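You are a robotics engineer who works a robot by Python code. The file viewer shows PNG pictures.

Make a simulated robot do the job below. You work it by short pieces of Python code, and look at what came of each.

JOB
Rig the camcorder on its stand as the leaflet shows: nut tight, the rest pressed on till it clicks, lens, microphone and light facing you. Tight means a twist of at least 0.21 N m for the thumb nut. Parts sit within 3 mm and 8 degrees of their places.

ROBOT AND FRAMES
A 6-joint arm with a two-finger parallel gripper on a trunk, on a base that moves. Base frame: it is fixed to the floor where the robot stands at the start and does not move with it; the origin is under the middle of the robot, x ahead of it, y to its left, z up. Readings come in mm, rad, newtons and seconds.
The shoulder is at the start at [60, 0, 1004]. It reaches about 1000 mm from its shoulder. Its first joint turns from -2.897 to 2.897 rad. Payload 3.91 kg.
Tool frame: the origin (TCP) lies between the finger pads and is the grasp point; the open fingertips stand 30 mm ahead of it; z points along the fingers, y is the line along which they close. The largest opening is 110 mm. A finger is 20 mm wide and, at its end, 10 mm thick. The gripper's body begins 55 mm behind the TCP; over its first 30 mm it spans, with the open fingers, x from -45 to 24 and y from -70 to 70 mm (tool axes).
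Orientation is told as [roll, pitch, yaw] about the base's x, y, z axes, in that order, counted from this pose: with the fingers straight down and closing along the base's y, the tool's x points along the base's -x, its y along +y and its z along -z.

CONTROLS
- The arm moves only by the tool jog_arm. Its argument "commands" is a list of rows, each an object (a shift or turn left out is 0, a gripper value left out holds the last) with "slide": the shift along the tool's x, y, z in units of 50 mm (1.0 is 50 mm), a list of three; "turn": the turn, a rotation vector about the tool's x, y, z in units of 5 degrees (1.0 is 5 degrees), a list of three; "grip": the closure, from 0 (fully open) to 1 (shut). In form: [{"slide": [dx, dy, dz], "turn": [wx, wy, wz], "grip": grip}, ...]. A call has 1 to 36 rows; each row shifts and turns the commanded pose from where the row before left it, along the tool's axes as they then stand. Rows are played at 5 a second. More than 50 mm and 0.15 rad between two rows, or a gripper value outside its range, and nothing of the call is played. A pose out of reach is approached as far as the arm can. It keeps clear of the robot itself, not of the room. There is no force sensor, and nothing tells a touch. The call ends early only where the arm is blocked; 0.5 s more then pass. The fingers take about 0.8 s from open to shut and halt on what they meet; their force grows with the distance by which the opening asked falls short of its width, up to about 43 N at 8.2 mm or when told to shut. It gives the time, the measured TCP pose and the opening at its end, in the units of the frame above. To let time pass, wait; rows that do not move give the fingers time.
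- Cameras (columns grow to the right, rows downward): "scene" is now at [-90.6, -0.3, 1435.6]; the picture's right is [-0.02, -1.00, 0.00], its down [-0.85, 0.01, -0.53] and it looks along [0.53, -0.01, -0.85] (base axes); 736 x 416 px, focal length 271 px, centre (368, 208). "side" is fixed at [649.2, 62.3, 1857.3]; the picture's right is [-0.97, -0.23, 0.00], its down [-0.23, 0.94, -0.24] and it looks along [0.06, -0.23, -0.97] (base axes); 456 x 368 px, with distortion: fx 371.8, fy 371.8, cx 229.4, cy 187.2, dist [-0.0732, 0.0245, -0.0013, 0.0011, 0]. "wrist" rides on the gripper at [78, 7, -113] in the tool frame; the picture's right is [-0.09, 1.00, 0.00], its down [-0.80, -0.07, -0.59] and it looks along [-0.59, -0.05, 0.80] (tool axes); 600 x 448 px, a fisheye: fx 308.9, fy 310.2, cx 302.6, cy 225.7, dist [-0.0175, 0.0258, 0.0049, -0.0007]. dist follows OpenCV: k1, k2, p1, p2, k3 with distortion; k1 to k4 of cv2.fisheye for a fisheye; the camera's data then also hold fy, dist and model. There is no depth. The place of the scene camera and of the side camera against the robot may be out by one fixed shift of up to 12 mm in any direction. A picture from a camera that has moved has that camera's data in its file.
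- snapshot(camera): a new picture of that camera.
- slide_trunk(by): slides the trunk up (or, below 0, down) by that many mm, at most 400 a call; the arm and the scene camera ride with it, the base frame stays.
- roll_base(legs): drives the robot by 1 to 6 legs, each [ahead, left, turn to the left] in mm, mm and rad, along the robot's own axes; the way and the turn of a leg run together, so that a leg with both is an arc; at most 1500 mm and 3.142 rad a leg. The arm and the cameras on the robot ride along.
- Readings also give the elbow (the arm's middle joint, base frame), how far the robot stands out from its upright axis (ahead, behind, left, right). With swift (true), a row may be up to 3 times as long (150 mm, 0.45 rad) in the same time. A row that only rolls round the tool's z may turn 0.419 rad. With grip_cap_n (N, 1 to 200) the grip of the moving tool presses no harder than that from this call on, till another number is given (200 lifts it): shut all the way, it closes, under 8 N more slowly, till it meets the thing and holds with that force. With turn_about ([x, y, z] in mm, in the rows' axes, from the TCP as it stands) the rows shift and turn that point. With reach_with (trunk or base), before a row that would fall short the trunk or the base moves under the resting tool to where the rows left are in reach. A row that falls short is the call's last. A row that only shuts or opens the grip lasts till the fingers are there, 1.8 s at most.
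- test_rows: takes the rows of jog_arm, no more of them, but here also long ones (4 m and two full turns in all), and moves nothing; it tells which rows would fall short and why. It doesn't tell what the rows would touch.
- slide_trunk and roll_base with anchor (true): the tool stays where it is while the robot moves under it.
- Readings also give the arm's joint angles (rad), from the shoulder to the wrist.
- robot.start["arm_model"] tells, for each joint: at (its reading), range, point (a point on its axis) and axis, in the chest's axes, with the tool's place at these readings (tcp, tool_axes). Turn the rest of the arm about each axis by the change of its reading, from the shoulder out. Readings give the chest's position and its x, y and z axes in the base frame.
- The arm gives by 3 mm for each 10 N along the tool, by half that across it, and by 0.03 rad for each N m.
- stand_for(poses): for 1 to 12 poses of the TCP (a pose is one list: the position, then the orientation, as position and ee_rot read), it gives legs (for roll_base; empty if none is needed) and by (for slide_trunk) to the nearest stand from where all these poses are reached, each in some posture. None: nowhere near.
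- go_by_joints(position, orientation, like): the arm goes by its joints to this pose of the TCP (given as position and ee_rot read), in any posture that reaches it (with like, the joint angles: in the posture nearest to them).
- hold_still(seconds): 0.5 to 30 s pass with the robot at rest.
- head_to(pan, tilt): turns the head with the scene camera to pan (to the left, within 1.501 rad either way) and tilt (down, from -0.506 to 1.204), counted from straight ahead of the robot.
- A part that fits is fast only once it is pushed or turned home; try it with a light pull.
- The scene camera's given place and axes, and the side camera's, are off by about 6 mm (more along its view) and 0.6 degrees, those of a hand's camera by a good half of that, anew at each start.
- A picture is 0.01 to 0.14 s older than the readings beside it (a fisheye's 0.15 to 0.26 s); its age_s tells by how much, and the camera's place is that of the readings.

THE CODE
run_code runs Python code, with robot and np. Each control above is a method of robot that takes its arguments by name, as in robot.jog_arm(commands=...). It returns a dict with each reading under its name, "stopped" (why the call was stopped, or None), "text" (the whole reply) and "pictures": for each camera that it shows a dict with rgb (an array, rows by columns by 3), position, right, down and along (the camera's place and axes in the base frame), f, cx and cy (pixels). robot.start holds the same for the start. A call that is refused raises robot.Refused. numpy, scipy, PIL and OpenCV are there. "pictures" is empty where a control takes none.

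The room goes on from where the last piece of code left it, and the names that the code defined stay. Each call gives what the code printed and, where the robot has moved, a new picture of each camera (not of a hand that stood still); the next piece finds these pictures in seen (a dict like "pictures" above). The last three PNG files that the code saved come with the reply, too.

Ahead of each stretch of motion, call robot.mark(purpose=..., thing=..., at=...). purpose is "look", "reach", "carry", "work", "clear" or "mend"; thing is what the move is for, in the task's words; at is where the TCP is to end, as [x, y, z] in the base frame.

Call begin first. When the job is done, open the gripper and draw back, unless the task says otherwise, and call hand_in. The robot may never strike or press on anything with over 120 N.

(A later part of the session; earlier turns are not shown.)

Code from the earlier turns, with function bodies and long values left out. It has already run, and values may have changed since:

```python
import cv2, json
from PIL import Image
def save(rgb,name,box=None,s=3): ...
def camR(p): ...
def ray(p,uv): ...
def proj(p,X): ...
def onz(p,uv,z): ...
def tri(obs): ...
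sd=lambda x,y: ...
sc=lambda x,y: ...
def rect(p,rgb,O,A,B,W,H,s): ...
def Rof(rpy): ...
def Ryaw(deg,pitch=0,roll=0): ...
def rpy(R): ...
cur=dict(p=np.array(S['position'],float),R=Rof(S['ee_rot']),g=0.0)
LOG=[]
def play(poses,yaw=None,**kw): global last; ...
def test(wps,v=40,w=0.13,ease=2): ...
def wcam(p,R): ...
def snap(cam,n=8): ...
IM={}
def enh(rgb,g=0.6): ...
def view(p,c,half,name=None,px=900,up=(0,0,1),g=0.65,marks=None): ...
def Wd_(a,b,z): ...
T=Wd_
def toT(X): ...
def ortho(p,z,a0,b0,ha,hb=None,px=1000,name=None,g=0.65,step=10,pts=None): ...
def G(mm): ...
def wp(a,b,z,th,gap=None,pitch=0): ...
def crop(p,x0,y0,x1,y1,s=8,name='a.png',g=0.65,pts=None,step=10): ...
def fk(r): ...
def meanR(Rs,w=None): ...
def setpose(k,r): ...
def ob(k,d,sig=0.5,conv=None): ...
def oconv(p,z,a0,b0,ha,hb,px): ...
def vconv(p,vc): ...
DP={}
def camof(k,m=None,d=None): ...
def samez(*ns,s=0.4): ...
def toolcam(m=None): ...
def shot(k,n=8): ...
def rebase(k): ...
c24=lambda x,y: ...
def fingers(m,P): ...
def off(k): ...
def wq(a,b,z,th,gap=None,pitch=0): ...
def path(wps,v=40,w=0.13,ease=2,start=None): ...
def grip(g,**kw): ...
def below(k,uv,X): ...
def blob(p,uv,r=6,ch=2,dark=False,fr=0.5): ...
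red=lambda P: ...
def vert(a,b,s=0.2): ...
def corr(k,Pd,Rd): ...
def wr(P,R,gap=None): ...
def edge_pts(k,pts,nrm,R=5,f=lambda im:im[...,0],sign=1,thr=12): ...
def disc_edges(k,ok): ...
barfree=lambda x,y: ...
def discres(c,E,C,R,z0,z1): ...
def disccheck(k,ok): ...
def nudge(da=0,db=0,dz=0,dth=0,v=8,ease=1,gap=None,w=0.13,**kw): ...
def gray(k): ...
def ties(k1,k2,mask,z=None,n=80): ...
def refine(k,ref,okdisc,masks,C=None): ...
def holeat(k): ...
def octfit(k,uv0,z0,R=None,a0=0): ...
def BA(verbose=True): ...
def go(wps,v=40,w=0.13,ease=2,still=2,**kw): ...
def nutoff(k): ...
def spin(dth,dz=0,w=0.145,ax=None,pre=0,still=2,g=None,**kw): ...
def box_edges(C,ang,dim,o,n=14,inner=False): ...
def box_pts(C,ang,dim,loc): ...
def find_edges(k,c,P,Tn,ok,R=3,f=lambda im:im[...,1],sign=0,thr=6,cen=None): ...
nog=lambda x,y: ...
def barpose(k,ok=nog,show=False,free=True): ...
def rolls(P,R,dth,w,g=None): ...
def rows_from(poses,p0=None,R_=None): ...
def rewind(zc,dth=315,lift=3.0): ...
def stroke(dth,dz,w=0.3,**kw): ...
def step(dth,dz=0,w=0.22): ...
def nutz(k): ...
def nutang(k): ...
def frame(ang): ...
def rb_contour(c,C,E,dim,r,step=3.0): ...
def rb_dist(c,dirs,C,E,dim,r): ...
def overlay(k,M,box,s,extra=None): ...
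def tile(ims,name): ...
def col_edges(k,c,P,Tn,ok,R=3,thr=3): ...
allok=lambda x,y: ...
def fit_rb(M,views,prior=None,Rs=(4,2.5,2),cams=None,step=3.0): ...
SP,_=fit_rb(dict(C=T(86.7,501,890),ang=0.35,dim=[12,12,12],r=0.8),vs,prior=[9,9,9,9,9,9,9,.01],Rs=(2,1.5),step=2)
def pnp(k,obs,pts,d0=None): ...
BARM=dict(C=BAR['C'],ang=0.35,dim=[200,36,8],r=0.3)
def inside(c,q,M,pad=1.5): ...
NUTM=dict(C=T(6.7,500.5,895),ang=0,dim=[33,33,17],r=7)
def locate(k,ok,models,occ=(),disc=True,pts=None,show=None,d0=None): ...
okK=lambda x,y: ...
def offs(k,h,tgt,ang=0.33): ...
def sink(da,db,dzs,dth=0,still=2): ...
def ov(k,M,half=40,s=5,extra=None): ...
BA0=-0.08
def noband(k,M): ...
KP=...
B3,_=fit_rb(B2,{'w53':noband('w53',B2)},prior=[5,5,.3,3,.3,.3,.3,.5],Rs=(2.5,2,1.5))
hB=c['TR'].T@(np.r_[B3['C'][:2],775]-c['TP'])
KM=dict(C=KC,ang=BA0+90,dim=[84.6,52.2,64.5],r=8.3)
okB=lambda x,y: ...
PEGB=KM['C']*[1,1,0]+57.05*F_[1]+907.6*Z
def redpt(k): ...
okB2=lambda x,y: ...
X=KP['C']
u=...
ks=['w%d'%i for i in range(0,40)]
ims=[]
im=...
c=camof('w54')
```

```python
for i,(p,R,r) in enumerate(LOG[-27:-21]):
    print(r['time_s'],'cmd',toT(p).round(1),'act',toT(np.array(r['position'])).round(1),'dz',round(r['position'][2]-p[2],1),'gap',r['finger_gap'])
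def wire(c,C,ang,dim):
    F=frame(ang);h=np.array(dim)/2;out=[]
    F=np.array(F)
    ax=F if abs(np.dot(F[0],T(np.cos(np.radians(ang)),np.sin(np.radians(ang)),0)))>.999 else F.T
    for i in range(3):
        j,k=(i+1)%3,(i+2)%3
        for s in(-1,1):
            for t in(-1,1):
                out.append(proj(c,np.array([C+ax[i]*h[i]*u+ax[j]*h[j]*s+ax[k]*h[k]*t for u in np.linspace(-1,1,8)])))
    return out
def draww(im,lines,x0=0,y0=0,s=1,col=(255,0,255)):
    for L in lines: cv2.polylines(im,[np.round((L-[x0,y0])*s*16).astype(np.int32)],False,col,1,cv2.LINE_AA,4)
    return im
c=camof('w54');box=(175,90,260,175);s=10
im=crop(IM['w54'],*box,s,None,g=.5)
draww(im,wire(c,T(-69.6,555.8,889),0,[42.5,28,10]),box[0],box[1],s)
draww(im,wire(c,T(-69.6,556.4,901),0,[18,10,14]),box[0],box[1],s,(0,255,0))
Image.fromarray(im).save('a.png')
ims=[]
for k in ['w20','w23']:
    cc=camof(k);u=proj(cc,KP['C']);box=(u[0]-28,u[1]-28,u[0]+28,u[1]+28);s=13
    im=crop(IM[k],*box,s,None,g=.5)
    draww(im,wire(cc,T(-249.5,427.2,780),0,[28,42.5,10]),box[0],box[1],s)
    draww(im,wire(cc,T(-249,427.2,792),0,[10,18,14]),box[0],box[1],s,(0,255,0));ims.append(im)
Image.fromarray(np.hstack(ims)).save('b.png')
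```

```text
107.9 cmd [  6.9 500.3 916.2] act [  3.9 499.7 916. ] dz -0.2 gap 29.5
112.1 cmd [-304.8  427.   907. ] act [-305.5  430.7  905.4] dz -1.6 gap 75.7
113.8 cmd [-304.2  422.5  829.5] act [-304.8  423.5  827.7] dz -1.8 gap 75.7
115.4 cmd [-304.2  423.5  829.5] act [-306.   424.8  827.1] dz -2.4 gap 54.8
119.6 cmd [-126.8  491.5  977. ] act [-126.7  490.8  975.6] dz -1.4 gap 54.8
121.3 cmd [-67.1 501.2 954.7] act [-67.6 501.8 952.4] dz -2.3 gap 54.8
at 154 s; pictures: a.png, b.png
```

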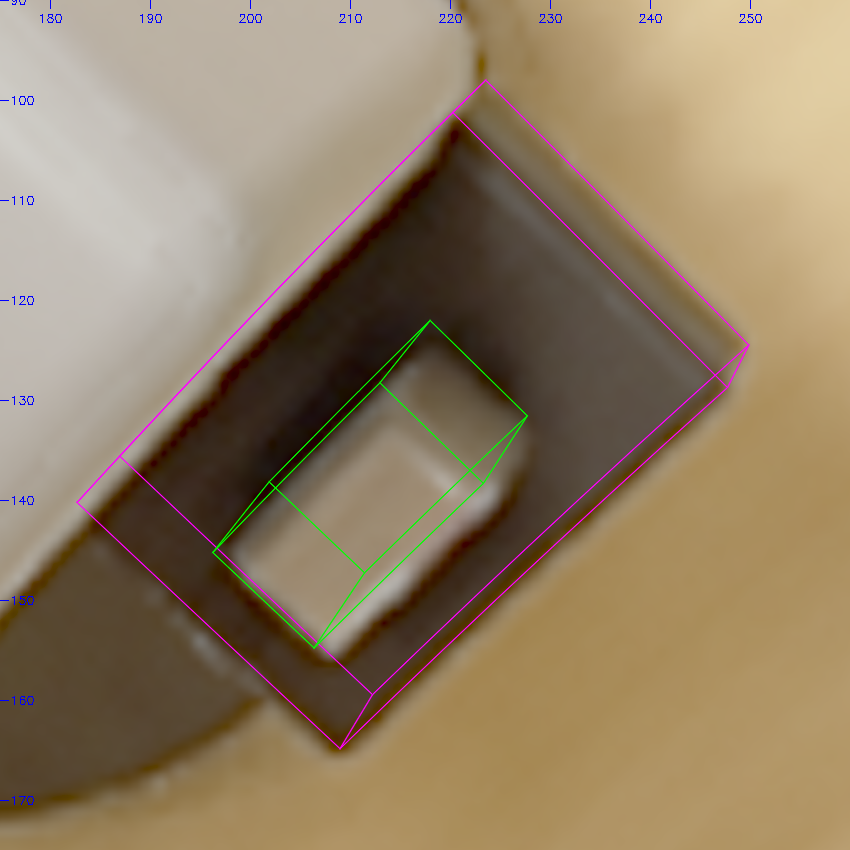

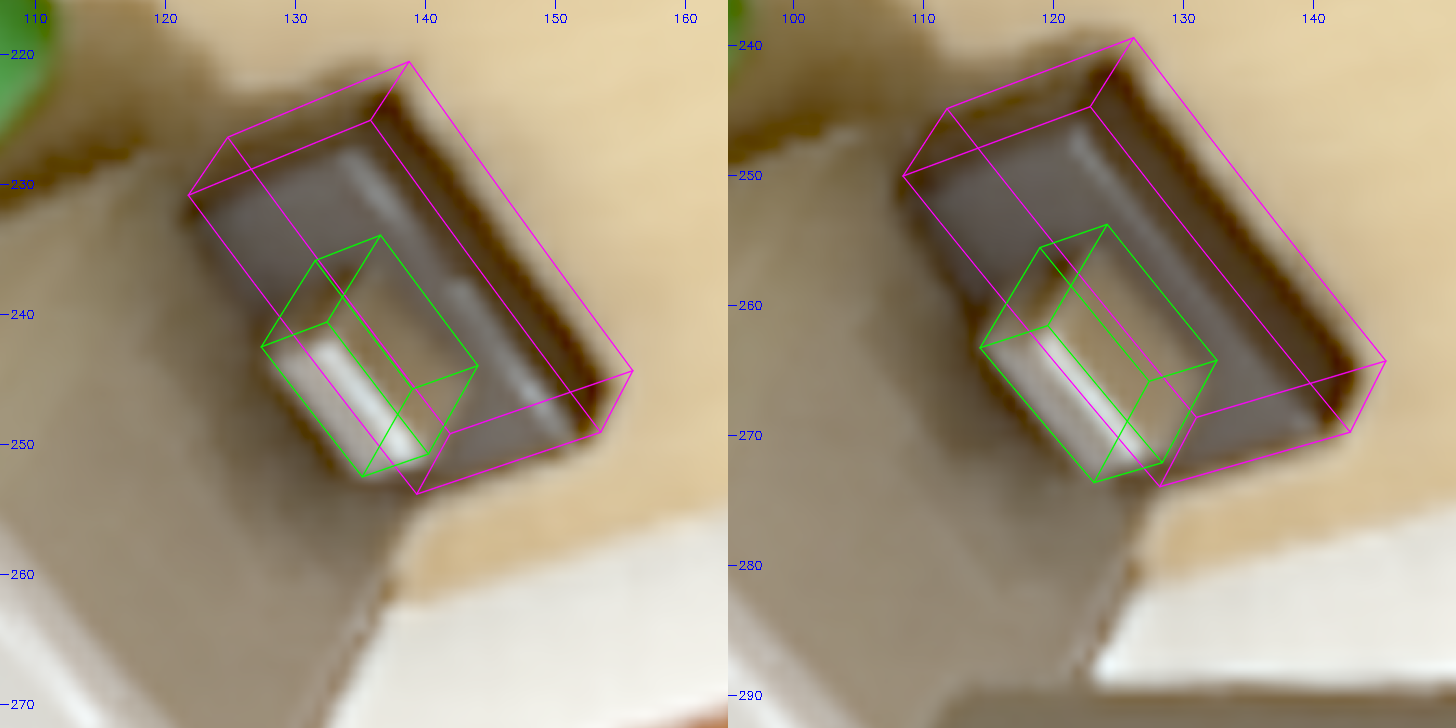

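```python
ims=[]
for k in ['w17','w18','w20','w49','w52','w53','w44','w2']:
    cc=camof(k);im,vc=view(cc,B3['C'] if k!='w53' else B3['C'],38,px=420,g=.7);cv2.putText(im,k,(5,20),0,.7,(0,0,255),2);ims.append(im)
Image.fromarray(np.vstack([np.hstack(ims[:4]),np.hstack(ims[4:])])).save('a.png')
im=crop(IM['w1'],425,100,485,160,14,None,g=.9)
im2=crop(IM['w1'],390,40,450,100,14,None,g=.9)
Image.fromarray(np.hstack([im[::-1,::-1],im2[::-1,::-1]])).save('b.png')
a=[crop(IM[k],230,150,380,260,5,None) for k in ['w53','w54','w55','w63']]
Image.fromarray(np.vstack([np.hstack(a[:2]),np.hstack(a[2:])])).save('c.png')
```

```text
at 154 s; pictures: a.png, b.png, c.png
```

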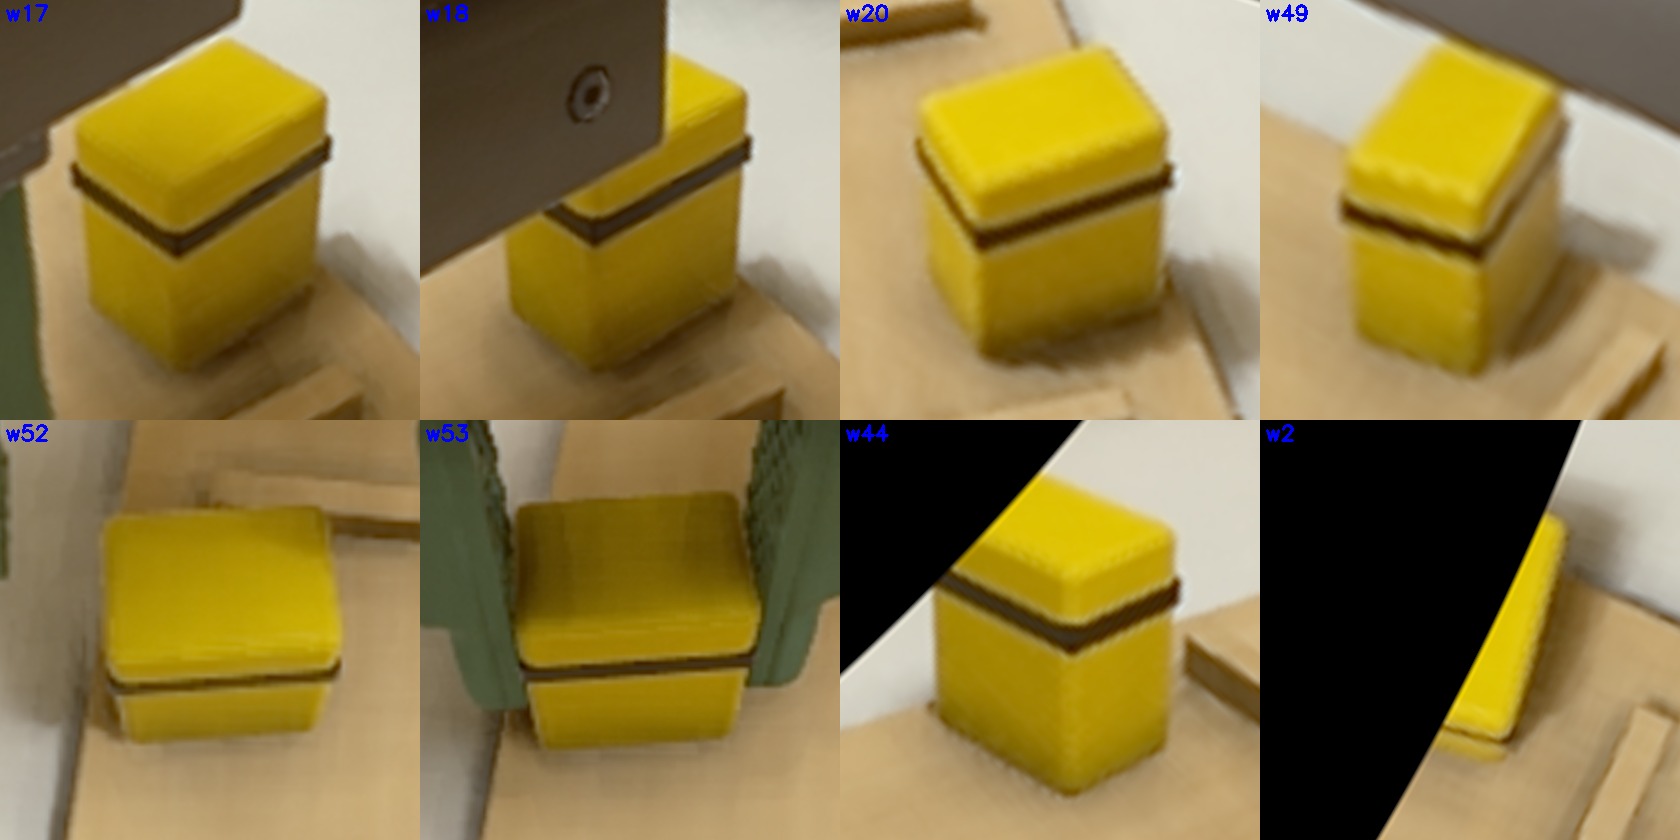

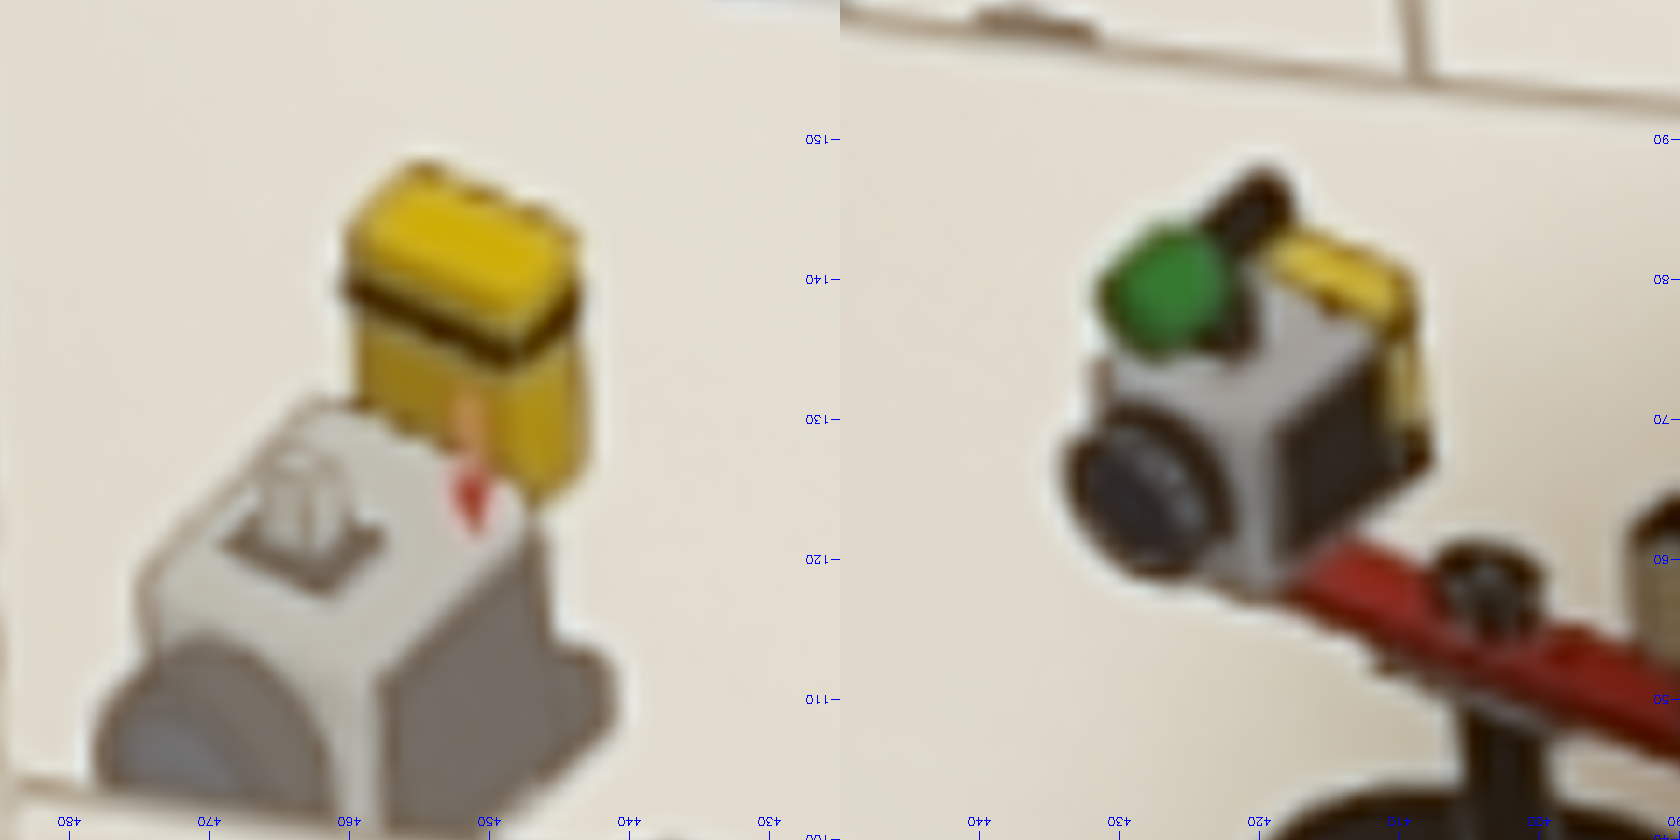

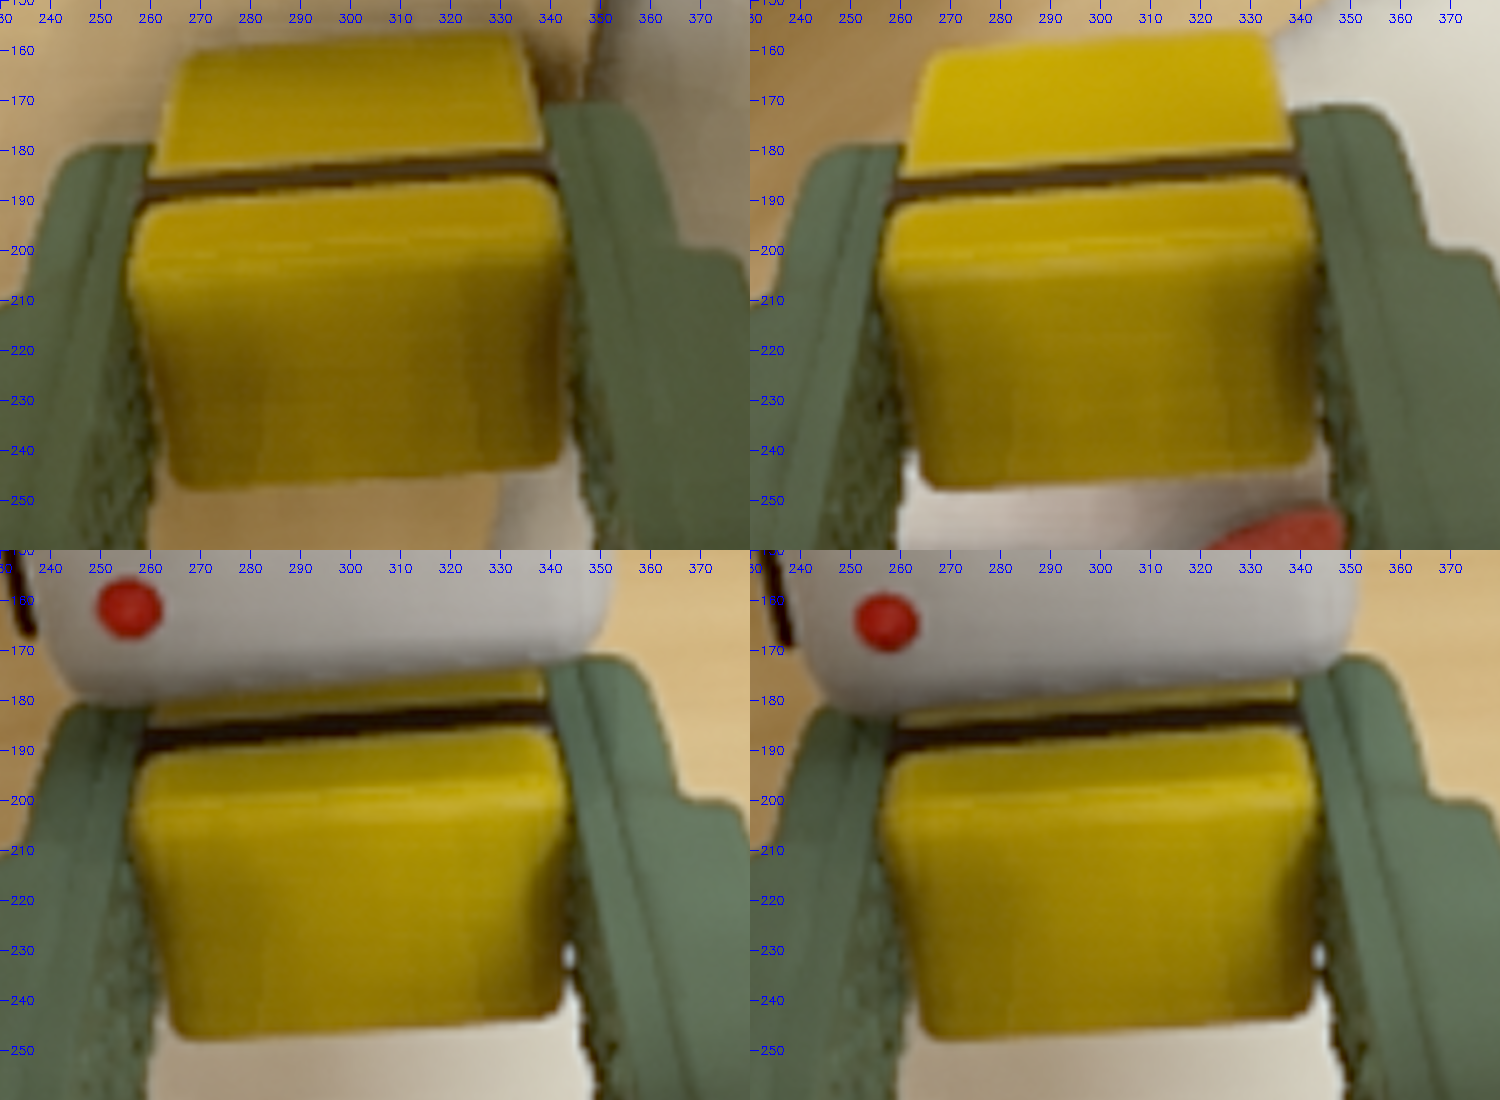

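```python
def flow(k0,k1,box):
    x0,y0,x1,y1=box
    g=lambda k:cv2.GaussianBlur(IM[k]['rgb'].astype(np.float32).sum(2),(0,0),.8)
    A,B=g(k0),g(k1);w=np.eye(2,3,dtype=np.float32);w[0,2]=x0;w[1,2]=y0
    try: cc,w=cv2.findTransformECC(A[y0:y1,x0:x1].copy(),B,w,cv2.MOTION_TRANSLATION,(3,100,1e-6),None,1)
    except Exception as e: return None
    return (w[:,2]-[x0,y0]).round(2)
boxes={'batt':(268,236,342,256),'battL':(258,225,280,256),'red':(242,166,268,190),'micpeg':(245,40,315,100),'nut':(120,70,185,135),'sp':(35,105,80,150),'mic':(490,30,532,135),'stick':(420,150,450,205),'finger':(355,190,385,215)}
for k0,k1 in [('w65','w66'),('w66','w67'),('w60','w61'),('w61','w62'),('w60','w65'),('w62','w67'),('w53','w67'),('w63','w67')]:
    print(k0,k1,{n:flow(k0,k1,b) for n,b in boxes.items() if k0 not in('w53','w63') or n.startswith('batt')})
for k in ['w55','w56','w57','w58','w59','w60','w61','w62','w63','w64','w65','w66','w67']:
    c=camof(k);print(k,'cmd',toT(IM[k]['cmd'][0]).round(1),'read',toT(IM[k]['tp']).round(1),'vis',toT(c['TP']).round(1),'vis-cmd',toT(c['TP']-IM[k]['cmd'][0]).round(1),k in DP)
```

```text
w65 w66 {'batt': array([-0.01, -0.  ]), 'battL': array([0.02, 0.01]), 'red': array([ 0.31, -1.76]), 'micpeg': array([ 0.34, -2.01]), 'nut': array([ 0.38, -0.09]), 'sp': array([ 0.62, -0.16]), 'mic': array([-1.1,  0.2]), 'stick': array([-0.49,  0.22]), 'finger': array([ 0.01, -0.  ])}
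w66 w67 {'batt': array([ 0.01, -0.  ]), 'battL': array([-0.02,  0.01]), 'red': array([ 0.51, -1.98]), 'micpeg': array([ 0.68, -0.88]), 'nut': array([ 0.97, -0.72]), 'sp': array([ 1.33, -0.89]), 'mic': array([-1.02, -0.4 ]), 'stick': array([-0.6 , -0.71]), 'finger': array([ 0.02, -0.02])}
w60 w61 {'batt': array([ 0.01, -0.01]), 'battL': array([-0.01, -0.02]), 'red': array([-0.39, -1.44]), 'micpeg': array([-0.44, -2.06]), 'nut': array([ 0.53, -0.01]), 'sp': array([ 1.03, -0.2 ]), 'mic': array([-0.21,  0.65]), 'stick': array([0.2 , 0.75]), 'finger': array([0.02, 0.02])}
w61 w62 {'batt': array([-0.02,  0.01]), 'battL': array([0.01, 0.  ]), 'red': array([ 0.5 , -2.32]), 'micpeg': array([ 0.74, -0.73]), 'nut': array([ 1.33, -1.  ]), 'sp': array([ 1.67, -1.23]), 'mic': array([-1.15, -0.53]), 'stick': array([-0.72, -1.07]), 'finger': array([-0.01, -0.05])}
w60 w65 {'batt': array([ 0.02, -0.01]), 'battL': array([0.05, 0.04]), 'red': array([ 0.21, -0.09]), 'micpeg': array([ 0.61, -0.33]), 'nut': array([-0.1 ,  0.02]), 'sp': array([-0.26,  0.01]), 'mic': array([-0.35,  0.04]), 'stick': array([-0.22, -0.03]), 'finger': array([0.  , 0.02])}
w62 w67 {'batt': array([-0.03, -0.03]), 'battL': array([0.07, 0.05]), 'red': array([ 0.85, -0.11]), 'micpeg': array([ 1.27, -0.44]), 'nut': array([-0.62,  0.24]), 'sp': array([-1.01,  0.37]), 'mic': array([-1.09, -0.27]), 'stick': array([-0.76, -0.14]), 'finger': array([0.02, 0.03])}
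w53 w67 {'batt': array([-0.02,  0.21]), 'battL': array([-0.34,  0.27])}
w63 w67 {'batt': array([ 0.04, -0.  ]), 'battL': array([0.08, 0.11])}
w55 cmd [-67.1 556.6 955.4] read [-71.  557.7 953.5] vis [-70.2 557.4 954.4] vis-cmd [-3.   0.9 -1.1] True
w56 cmd [-65.9 555.3 947.4] read [-68.2 556.5 951.1] vis [-67.7 555.9 952.6] vis-cmd [-1.7  0.7  5.2] True
w57 cmd [-68.  555.3 950.1] read [-68.8 556.5 951.6] vis [-68.1 555.9 952.7] vis-cmd [-0.   0.6  2.6] True
w58 cmd [-69.5 555.3 951.4] read [-70.2 556.6 949.6] vis [-70.  555.9 951.1] vis-cmd [-0.5  0.7 -0.3] True
w59 cmd [-69.2 555.3 944.4] read [-69.8 556.2 944.9] vis [-69.9 555.9 946.3] vis-cmd [-0.6  0.6  1.9] True
w60 cmd [-69.2 555.3 933.4] read [-69.8 555.4 939. ] vis [-69.8 555.7 940.6] vis-cmd [-0.6  0.5  7.2] True
w61 cmd [-69.2 555.3 944.1] read [-70.  555.8 940.8] vis [-69.9 556.  941.1] vis-cmd [-0.6  0.8 -3. ] True
w62 cmd [-69.2 555.3 945.7] read [-70.2 556.2 943. ] vis [-69.9 555.9 943.1] vis-cmd [-0.7  0.7 -2.6] True
w63 cmd [-69.  555.3 957.2] read [-70.7 555.  955.7] vis [-70.5 554.8 957. ] vis-cmd [-1.4 -0.4 -0.2] True
w64 cmd [-68.5 556.3 948.7] read [-70.2 556.1 947.5] vis [-69.9 556.  949.1] vis-cmd [-1.3 -0.2  0.4] True
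w65 cmd [-68.5 556.3 930.2] read [-70.1 556.3 939.4] vis [-69.8 555.7 940.7] vis-cmd [-1.2 -0.5 10.5] True
w66 cmd [-68.5 556.3 945.2] read [-69.5 557.1 940.2] vis [-69.6 556.1 941.4] vis-cmd [-1.  -0.2 -3.8] True
w67 cmd [-68.5 556.3 946.8] read [-69.9 557.3 942.4] vis [-69.6 556.  943. ] vis-cmd [-1.1 -0.2 -3.9] True
at 154 s; pictures: none, as the robot has not moved
```

```python
import io,contextlib
NK=[68]
def probe(ok=None,h=None,tgt=None,models=None,occ=None,red_=True):
    k='w%d'%NK[0];NK[0]+=1
    with contextlib.redirect_stdout(io.StringIO()):
        shot(k);c=locate(k,ok or okB2,models or [KM,BARM,SP],occ or [NUTM],disc=False,pts=redpt(k) if red_ else None)
        e,th=offs(k,hB if h is None else h,PEGB if tgt is None else tgt,BA0)
    print(k,'cmd',toT(cur['p']).round(1),'read-cmd',toT(IM[k]['tp']-cur['p']).round(1),'vis-cmd',toT(c['TP']-cur['p']).round(1),'offs',e.round(2),'turn',round(th,2),'rp',np.degrees(rpy(c['TR']))[:2].round(2))
    return e
def qs(*a,**k):
    with contextlib.redirect_stdout(io.StringIO()) as f: r=sink(*a,**k)
    if r['stopped']: print(f.getvalue())
    return r
robot.mark(purpose='mend',thing='battery: lift it clear of its peg',at=[474,-300,962])
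qs(0,0,[2],still=1);probe()
qs(0,0,[2],still=1);probe()
qs(0,0,[2.5],still=1);probe()
```

```text
w68 cmd [-68.5 556.3 948.8] read-cmd [-0.5  0.1 -3.6] vis-cmd [-1.  -0.2 -3.9] offs [-0.87 -0.14 -6.2 ] turn 0.19 rp [0.45 0.34]
w69 cmd [-68.5 556.3 950.8] read-cmd [-1.5  0.9 -3.1] vis-cmd [-1.1 -0.1 -3. ] offs [-0.89 -0.09 -3.3 ] turn 0.21 rp [0.37 0.46]
w70 cmd [-68.5 556.3 953.3] read-cmd [-1.1  0.9 -2.4] vis-cmd [-0.9  0.8 -1. ] offs [-0.58  0.98  1.23] turn 0.19 rp [0.3  0.23]
at 156 s; pictures: scene, wrist, side
```

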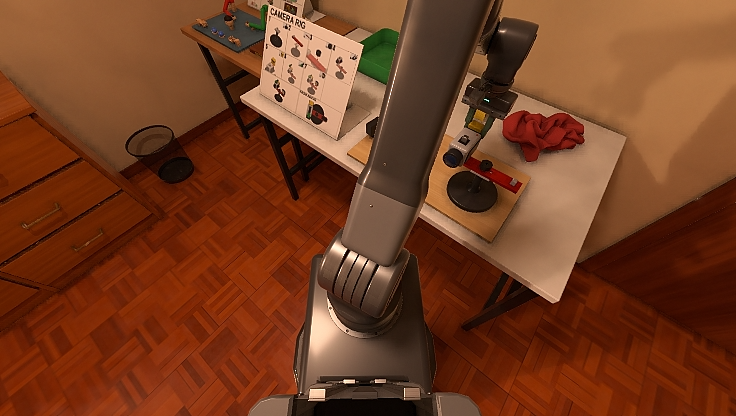

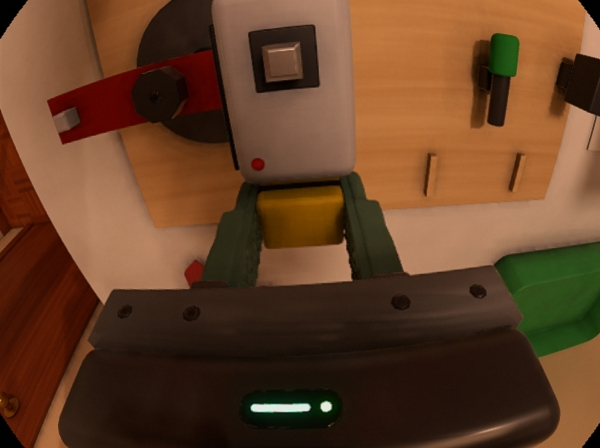

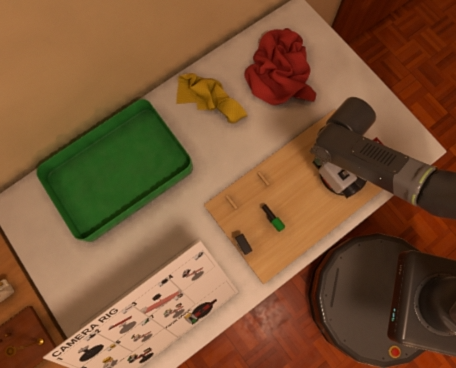

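```python
for k in ['w1','w43','w52','w2','w17']: print(k,[ (a,IM[k][a]) for a in IM[k] if a in('gap','finger_gap')], list(IM[k].keys()) if k=='w1' else '')
def fingerview(k,y,s=8):
    c=camof(k);R=c['TR'];P=c['TP']
    O=P+R@np.array([-30,y,-60]);im=enh(rect(c,c['rgb'],O,R[:,0],R[:,2],60,100,s),.55).astype(np.uint8).copy()
    for x in range(-30,31,10):
        cv2.line(im,((x+30)*s,0),((x+30)*s,100*s),(0,0,255),1);cv2.putText(im,str(x),((x+30)*s+2,12),0,.45,(255,0,0),1)
    for z in range(-60,41,10):
        cv2.line(im,(0,(z+60)*s),(12,(z+60)*s),(0,0,255),1);cv2.putText(im,str(z),(14,(z+60)*s+4),0,.45,(255,0,0),1)
    return im
Image.fromarray(np.hstack([fingerview('w1',55),fingerview('w1',-55),fingerview('w43',37.85)])).save('a.png')
crop(IM['w65'],190,165,420,300,6,'b.png',g=.55)
```

```text
w1 [] ['position', 'right', 'down', 'along', 'f', 'cx', 'cy', 'fy', 'dist', 'model', 'age_s', 'rgb', 'cmd', 'read', 'q', 'tp', 'tR', 'chest']
w43 [] 
w52 [] 
w2 [] 
w17 []
at 156 s; pictures: a.png, b.png
```

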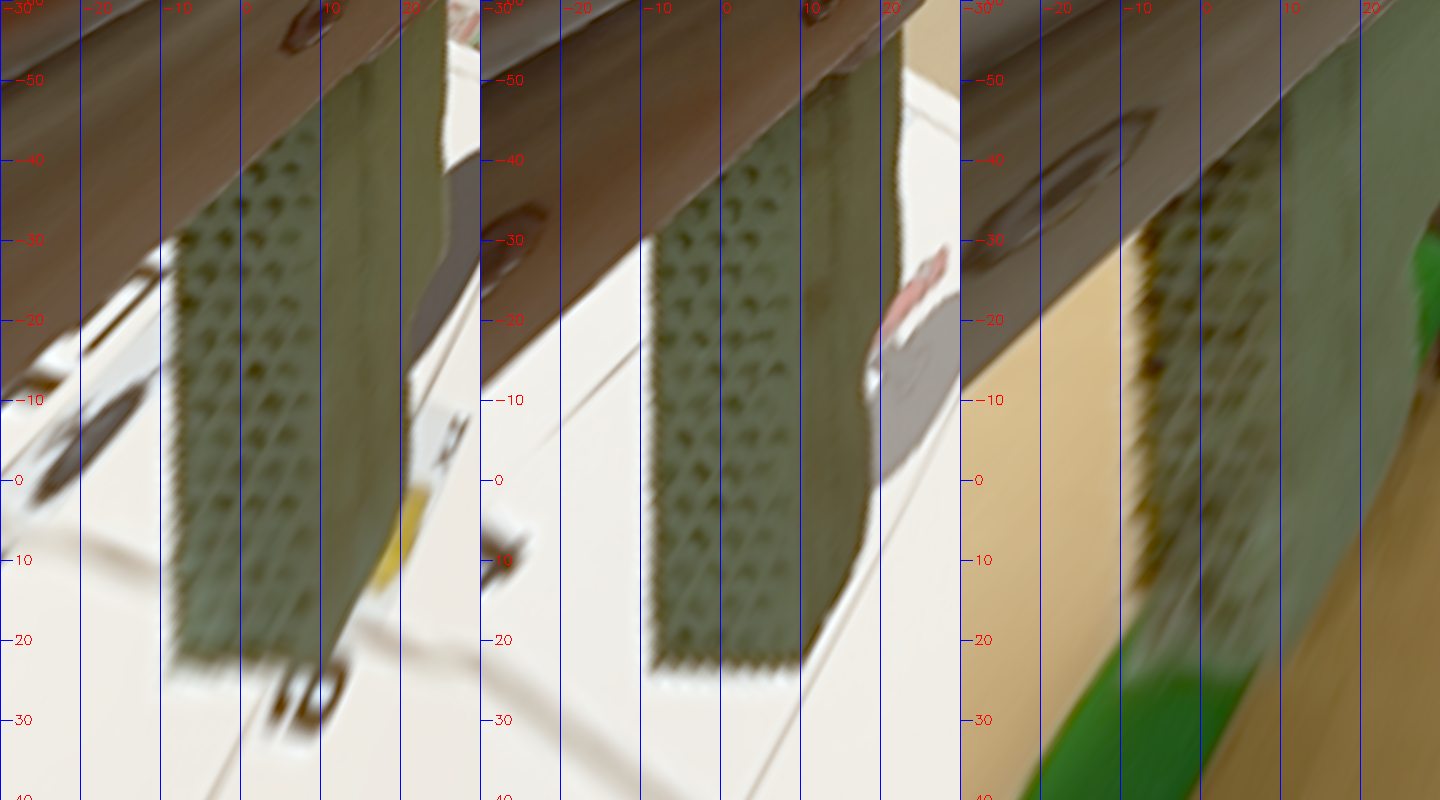

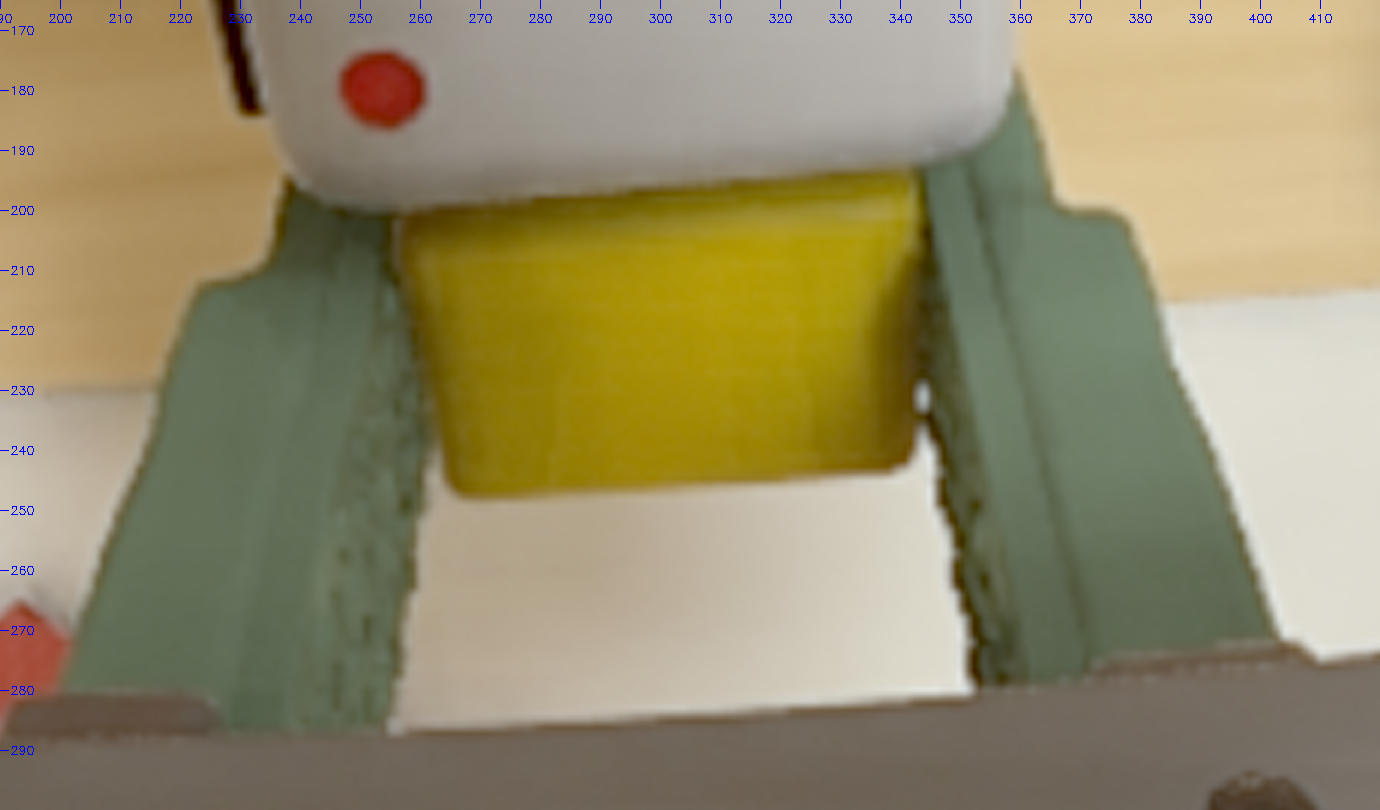

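```python
def flowc(k0,k1,u,h=9):
    x,y=int(round(u[0])),int(round(u[1]));return flow(k0,k1,(max(x-h,0),max(y-h,0),min(x+h,599),y+h))
c=camof('w65')
feat={'board':[((510,40),812),((511,78),810),((505,129),808),((488,72),788),((436,160),785),((433,200),785),((526,160),785),((522,194),785),((550,202),775),((149,231),775),((571,64),790),((582,112),830)],
 'bar':[((39,108),884),((53,150),884),((47,122),897),((66,130),897),((128,85),903),((135,125),903),((146,104),900),((172,120),903)],
 'cam':[((254,180),948),((245,37),949),((315,30),949),((250,101),949),((320,96),949),((259,57),962),((300,88),962),((232,182),935)]}
crop(IM['w65'],0,0,600,260,2.5,'a.png',pts=np.array([u for v in feat.values() for u,z in v]))
def rel(k0,k1):
    c=camof(k0);D={}
    for g,v in feat.items():
        D[g]=[(onz(c,np.array(u,float),z).reshape(3),flowc(k0,k1,u)) for u,z in v]
    def pr(d,X): 
        return proj(camof(k0,None,DP[k0]+d),X)-proj(c,X)
    from scipy.optimize import least_squares
    def res(d,gs): return np.concatenate([pr(d,X)-f for g in gs for X,f in D[g] if f is not None])
    for gs in (['board'],['board','bar']):
        s=least_squares(res,np.zeros(6),args=(gs,),x_scale=[1,1,1,.005,.005,.005],loss='soft_l1',f_scale=.1)
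        print(k0,k1,gs,'hand moved',toT(s.x[:3]).round(2),toT(np.degrees(s.x[3:])).round(2))
        for g in D: print('   ',g,[tuple((f-pr(s.x,X)).round(2).tolist()) for X,f in D[g] if f is not None])
rel('w65','w66');rel('w66','w67')
```

```text
w65 w66 ['board'] hand moved [0.4  0.52 0.7 ] [-0.38  0.2   0.06]
    board [(0.02, 0.02), (-0.11, -0.05), (-0.08, -0.0), (0.01, 0.05), (-0.06, 0.12), (0.13, -0.26), (0.04, -0.05), (0.05, 0.03), (0.07, -0.18), (-0.08, -0.02), (-0.12, 0.09), (0.23, 0.05)]
    bar [(0.11, 0.68), (0.18, 0.53), (0.04, 0.79), (0.02, 0.68), (-0.45, 1.04), (-0.08, 0.81), (0.24, 0.71), (-0.15, 0.67)]
    cam [(-0.87, 0.65), (-1.12, 0.99), (-1.11, 0.81), (-1.07, 0.64), (-0.94, 0.63), (-1.24, 0.79), (-1.84, 0.84), (-0.54, 0.6)]
w65 w66 ['board', 'bar'] hand moved [0.21 0.12 0.74] [-0.28  0.16  0.01]
    board [(0.03, -0.01), (-0.1, -0.09), (-0.05, -0.04), (0.02, 0.04), (-0.01, 0.11), (0.16, -0.23), (0.02, -0.0), (0.03, 0.09), (0.02, -0.07), (-0.29, -0.03), (-0.23, 0.15), (0.17, 0.02)]
    bar [(0.05, 0.01), (0.03, -0.04), (-0.03, 0.07), (-0.04, -0.02), (-0.27, 0.2), (0.0, 0.05), (0.39, -0.07), (0.01, -0.09)]
    cam [(-0.5, -0.38), (-0.44, -0.38), (-0.4, -0.44), (-0.53, -0.66), (-0.32, -0.6), (-0.46, -0.83), (-1.09, -0.68), (-0.3, -0.26)]
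w66 w67 ['board'] hand moved [-0.39 -0.49  1.83] [ 0.12 -0.1  -0.06]
    board [(0.47, 0.01), (-0.0, -0.09), (0.02, -0.07), (-0.09, -0.11), (0.04, -0.02), (-0.03, 0.2), (-0.08, 0.06), (-0.06, 0.03), (-0.08, 0.04), (0.2, 0.01), (-0.09, -0.07), (0.19, 0.07)]
    bar [(-0.34, -0.76), (-0.38, -0.56), (-0.44, -0.72), (-0.38, -0.66), (-0.52, -0.56), (0.09, -0.89), (0.2, -1.22), (0.56, -1.28)]
    cam [(0.78, -1.11), (1.3, -1.72), (1.5, -1.5), (1.01, -1.55), (1.24, -1.34), (1.72, -2.14), (1.66, -1.89), (0.68, -0.62)]
w66 w67 ['board', 'bar'] hand moved [ 0.   -0.01  1.58] [0.04 0.   0.01]
    board [(0.34, 0.06), (-0.1, -0.03), (-0.06, -0.01), (-0.18, -0.07), (-0.05, 0.03), (-0.08, 0.19), (-0.04, 0.05), (-0.01, 0.0), (0.05, -0.01), (0.59, -0.03), (0.02, -0.14), (0.23, 0.1)]
    bar [(0.01, -0.0), (0.03, 0.01), (-0.09, 0.06), (-0.09, 0.08), (-0.64, 0.43), (0.06, -0.07), (0.07, -0.33), (0.35, -0.45)]
    cam [(0.0, -0.16), (0.08, -0.08), (0.06, -0.03), (-0.03, -0.15), (-0.06, -0.05), (0.26, -0.31), (0.14, -0.27), (0.15, 0.17)]
at 156 s; pictures: a.png
```

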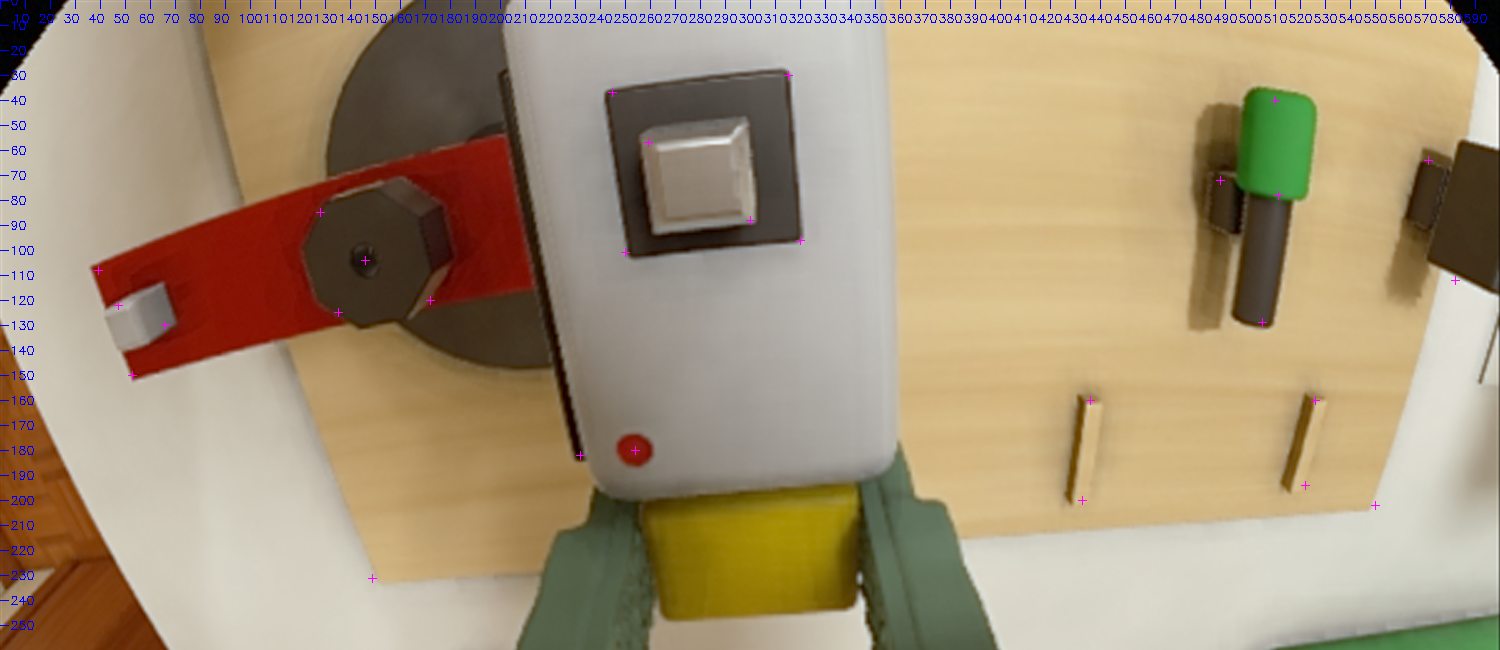

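```python
qs(0,0,[5,13,19,20],still=0)
robot.mark(purpose='carry',thing='battery onto its peg',at=[474,-300,954])
qs(0,0,[-3,-9,-14,-17,-18.5],still=2);probe()
```

```text
w71 cmd [-68.5 556.3 954.8] read-cmd [-1.   0.9 -1.8] vis-cmd [-0.7  0.9 -0.4] offs [-0.38  1.09  3.33] turn 0.21 rp [0.26 0.22]
at 159 s; pictures: scene, wrist, side
```

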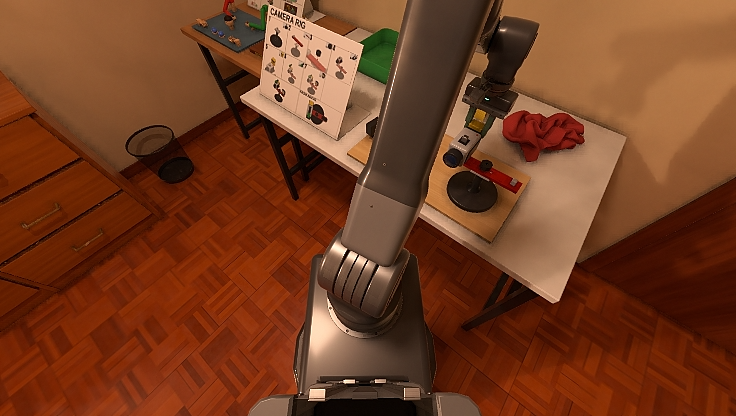

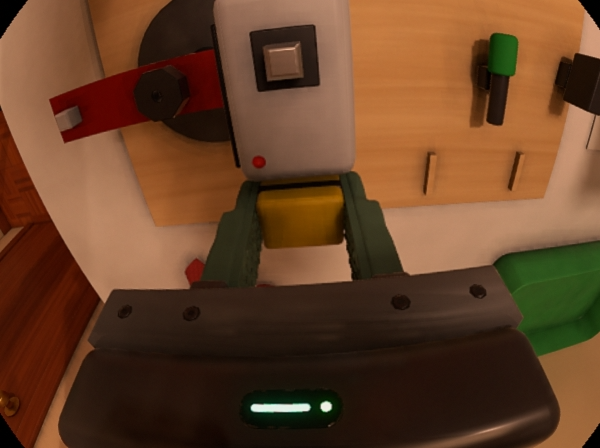

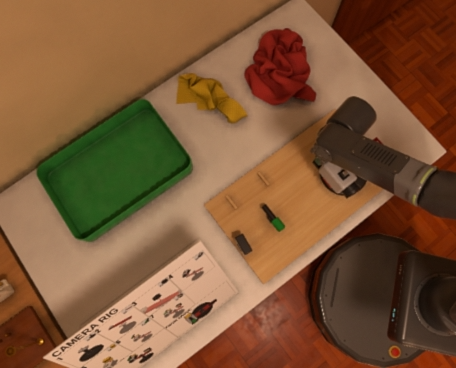

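```python
p0=cur['p'].copy();R=cur['R']
with contextlib.redirect_stdout(io.StringIO()):
    play([(p0+T(*d),R,None) for d in [(-0.5,-1.1,-0.5),(-0.5,-1.1,-2.5),(-0.5,-1.1,-5),(-0.5,-1.1,-7.5),(-0.5,-1.1,-7.5)]],cur['yaw'])
e=probe()
if e[2]<-1.5:
    robot.mark(purpose='work',thing='battery: press on till it clicks',at=[474,-300,938])
    qs(0,0,[-2.5,-5],still=1);probe()
    qs(0,0,[-2,-4],still=1);probe()
```

```text
w72 cmd [-69.  555.2 947.3] read-cmd [-0.9  1.  -1.5] vis-cmd [-0.7  0.7  1.4] offs [-0.88 -0.2  -2.33] turn 0.24 rp [0.2  0.16]
w73 cmd [-69.  555.2 942.3] read-cmd [-0.8  1.3  1.1] vis-cmd [-0.6  0.6  3.2] offs [-0.84 -0.1  -5.52] turn 0.21 rp [ 0.35 -0.13]
w74 cmd [-69.  555.2 938.3] read-cmd [-0.6  0.4  1.6] vis-cmd [-0.6  0.6  3.6] offs [-0.87 -0.12 -9.13] turn 0.18 rp [ 0.32 -0.06]
at 161 s; pictures: scene, wrist, side
```

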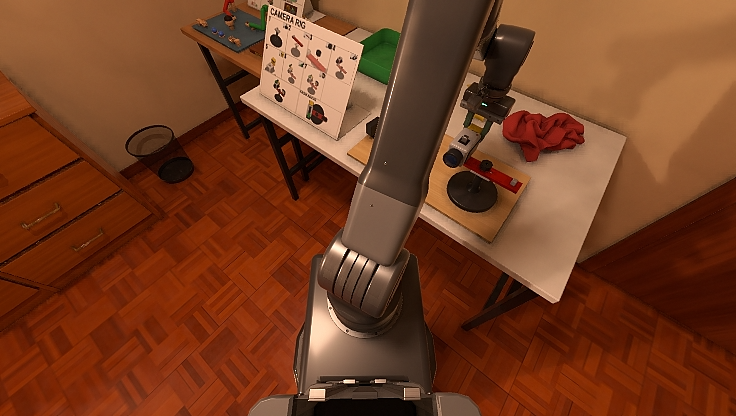

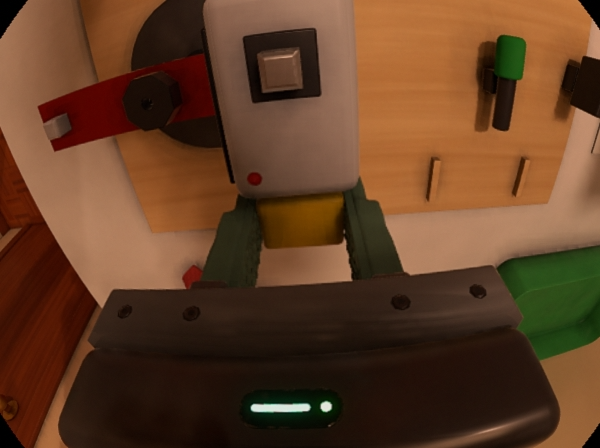

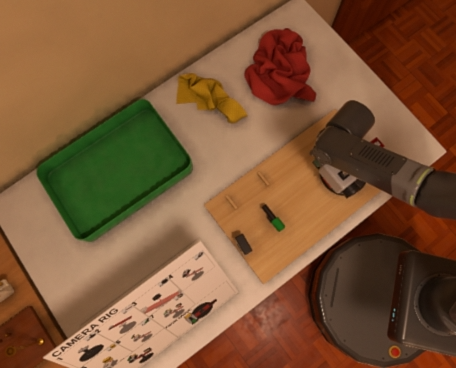

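```python
qs(0,0,[-2.5,-5,-8],still=1);e=probe()
if e[2]>-11.2:
    qs(0,0,[-1.5,-3],still=1);e=probe()
```

```text
w75 cmd [-69.  555.2 930.3] read-cmd [-1.7  0.9  9.4] vis-cmd [-1.2  0.8  7.7] offs [ -0.84   0.22 -13.05] turn 0.1 rp [-0.53 -0.17]
at 162 s; pictures: scene, wrist, side
```

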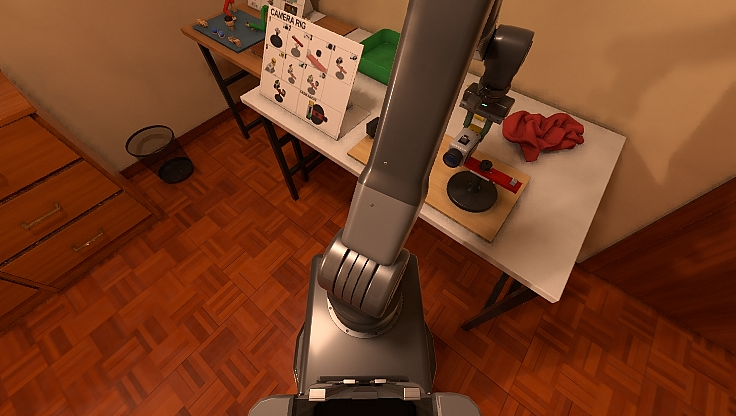

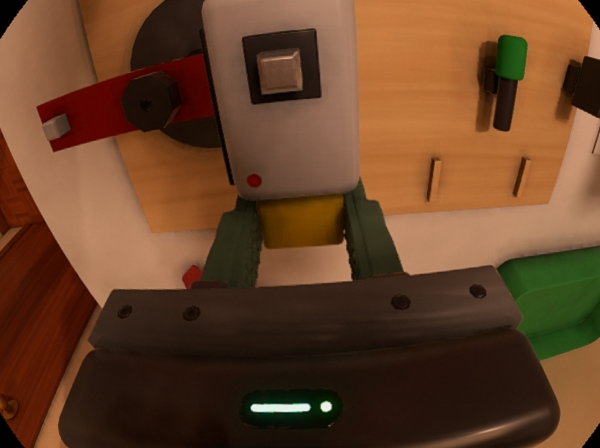

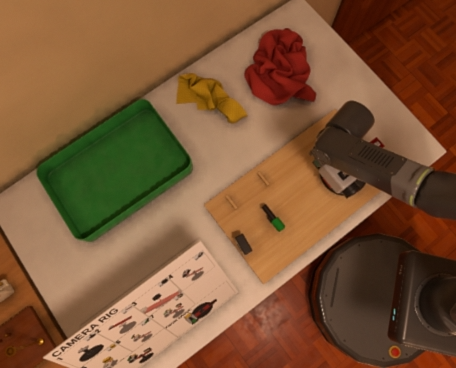

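```python
print({n:flow('w65','w75',b) for n,b in boxes.items()})
locate('w75',okB2,[KM,BARM,SP],[NUTM],disc=False,pts=redpt('w75'),d0=DP['w65']);offs('w75',hB,PEGB,BA0)
rel('w65','w75')
```

```text
{'batt': array([ 0.02, -0.03]), 'battL': array([-0.09, -0.02]), 'red': array([-0.08,  0.38]), 'micpeg': array([0.04, 0.85]), 'nut': array([ 0.06, -0.14]), 'sp': array([-0.09, -0.21]), 'mic': array([ 0.3 , -0.29]), 'stick': array([ 0.12, -0.42]), 'finger': array([-0.01, -0.01])}
w75 n [78, 77, 33] 0 mad 0.16 d [ 0.91 -0.43  0.89] [ 0.25 -0.14  0.15] TCP [-69.81 555.63 940.63] rp [ 0.23 -0.11] theta 0.16
socket minus peg top [ -0.93  -0.2  -10.46] turn 0.24
w65 w75 ['board'] hand moved [ 0.14 -0.52  0.31] [ 0.26 -0.07 -0.03]
    board [(0.27, -0.19), (-0.01, -0.01), (0.01, -0.02), (0.11, 0.05), (-0.07, -0.05), (-0.07, 0.08), (-0.06, 0.07), (-0.07, 0.35), (0.04, -0.1), (0.09, 0.01), (-0.03, 0.03), (-0.02, -0.12)]
    bar [(-0.62, -0.58), (-0.68, -0.43), (-0.65, -0.54), (-0.64, -0.59), (-0.44, -0.68), (-0.85, -0.64), (-0.62, -0.56), (-0.72, -0.37)]
    cam [(-0.67, -0.63), (-0.42, -1.03), (-0.24, -1.01), (-0.6, -0.85), (-0.18, -0.85), (-0.48, -0.98), (-0.4, -0.97), (-0.61, -0.32)]
w65 w75 ['board', 'bar'] hand moved [-0.03 -0.09 -0.  ] [ 0.2  -0.05  0.02]
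    board [(0.25, -0.05), (-0.03, 0.08), (0.0, -0.0), (0.11, 0.13), (0.01, -0.06), (0.03, -0.01), (-0.06, -0.02), (-0.05, 0.21), (0.05, -0.28), (0.56, 0.03), (-0.06, 0.03), (-0.09, -0.12)]
    bar [(-0.02, -0.05), (-0.03, 0.0), (0.01, 0.0), (0.03, -0.06), (0.18, -0.01), (-0.19, -0.08), (-0.0, 0.05), (-0.11, 0.21)]
    cam [(-0.04, 0.01), (0.14, 0.22), (0.1, 0.25), (0.01, 0.18), (0.18, 0.18), (0.13, 0.42), (0.08, 0.3), (0.04, 0.21)]
at 162 s; pictures: none, as the robot has not moved
```

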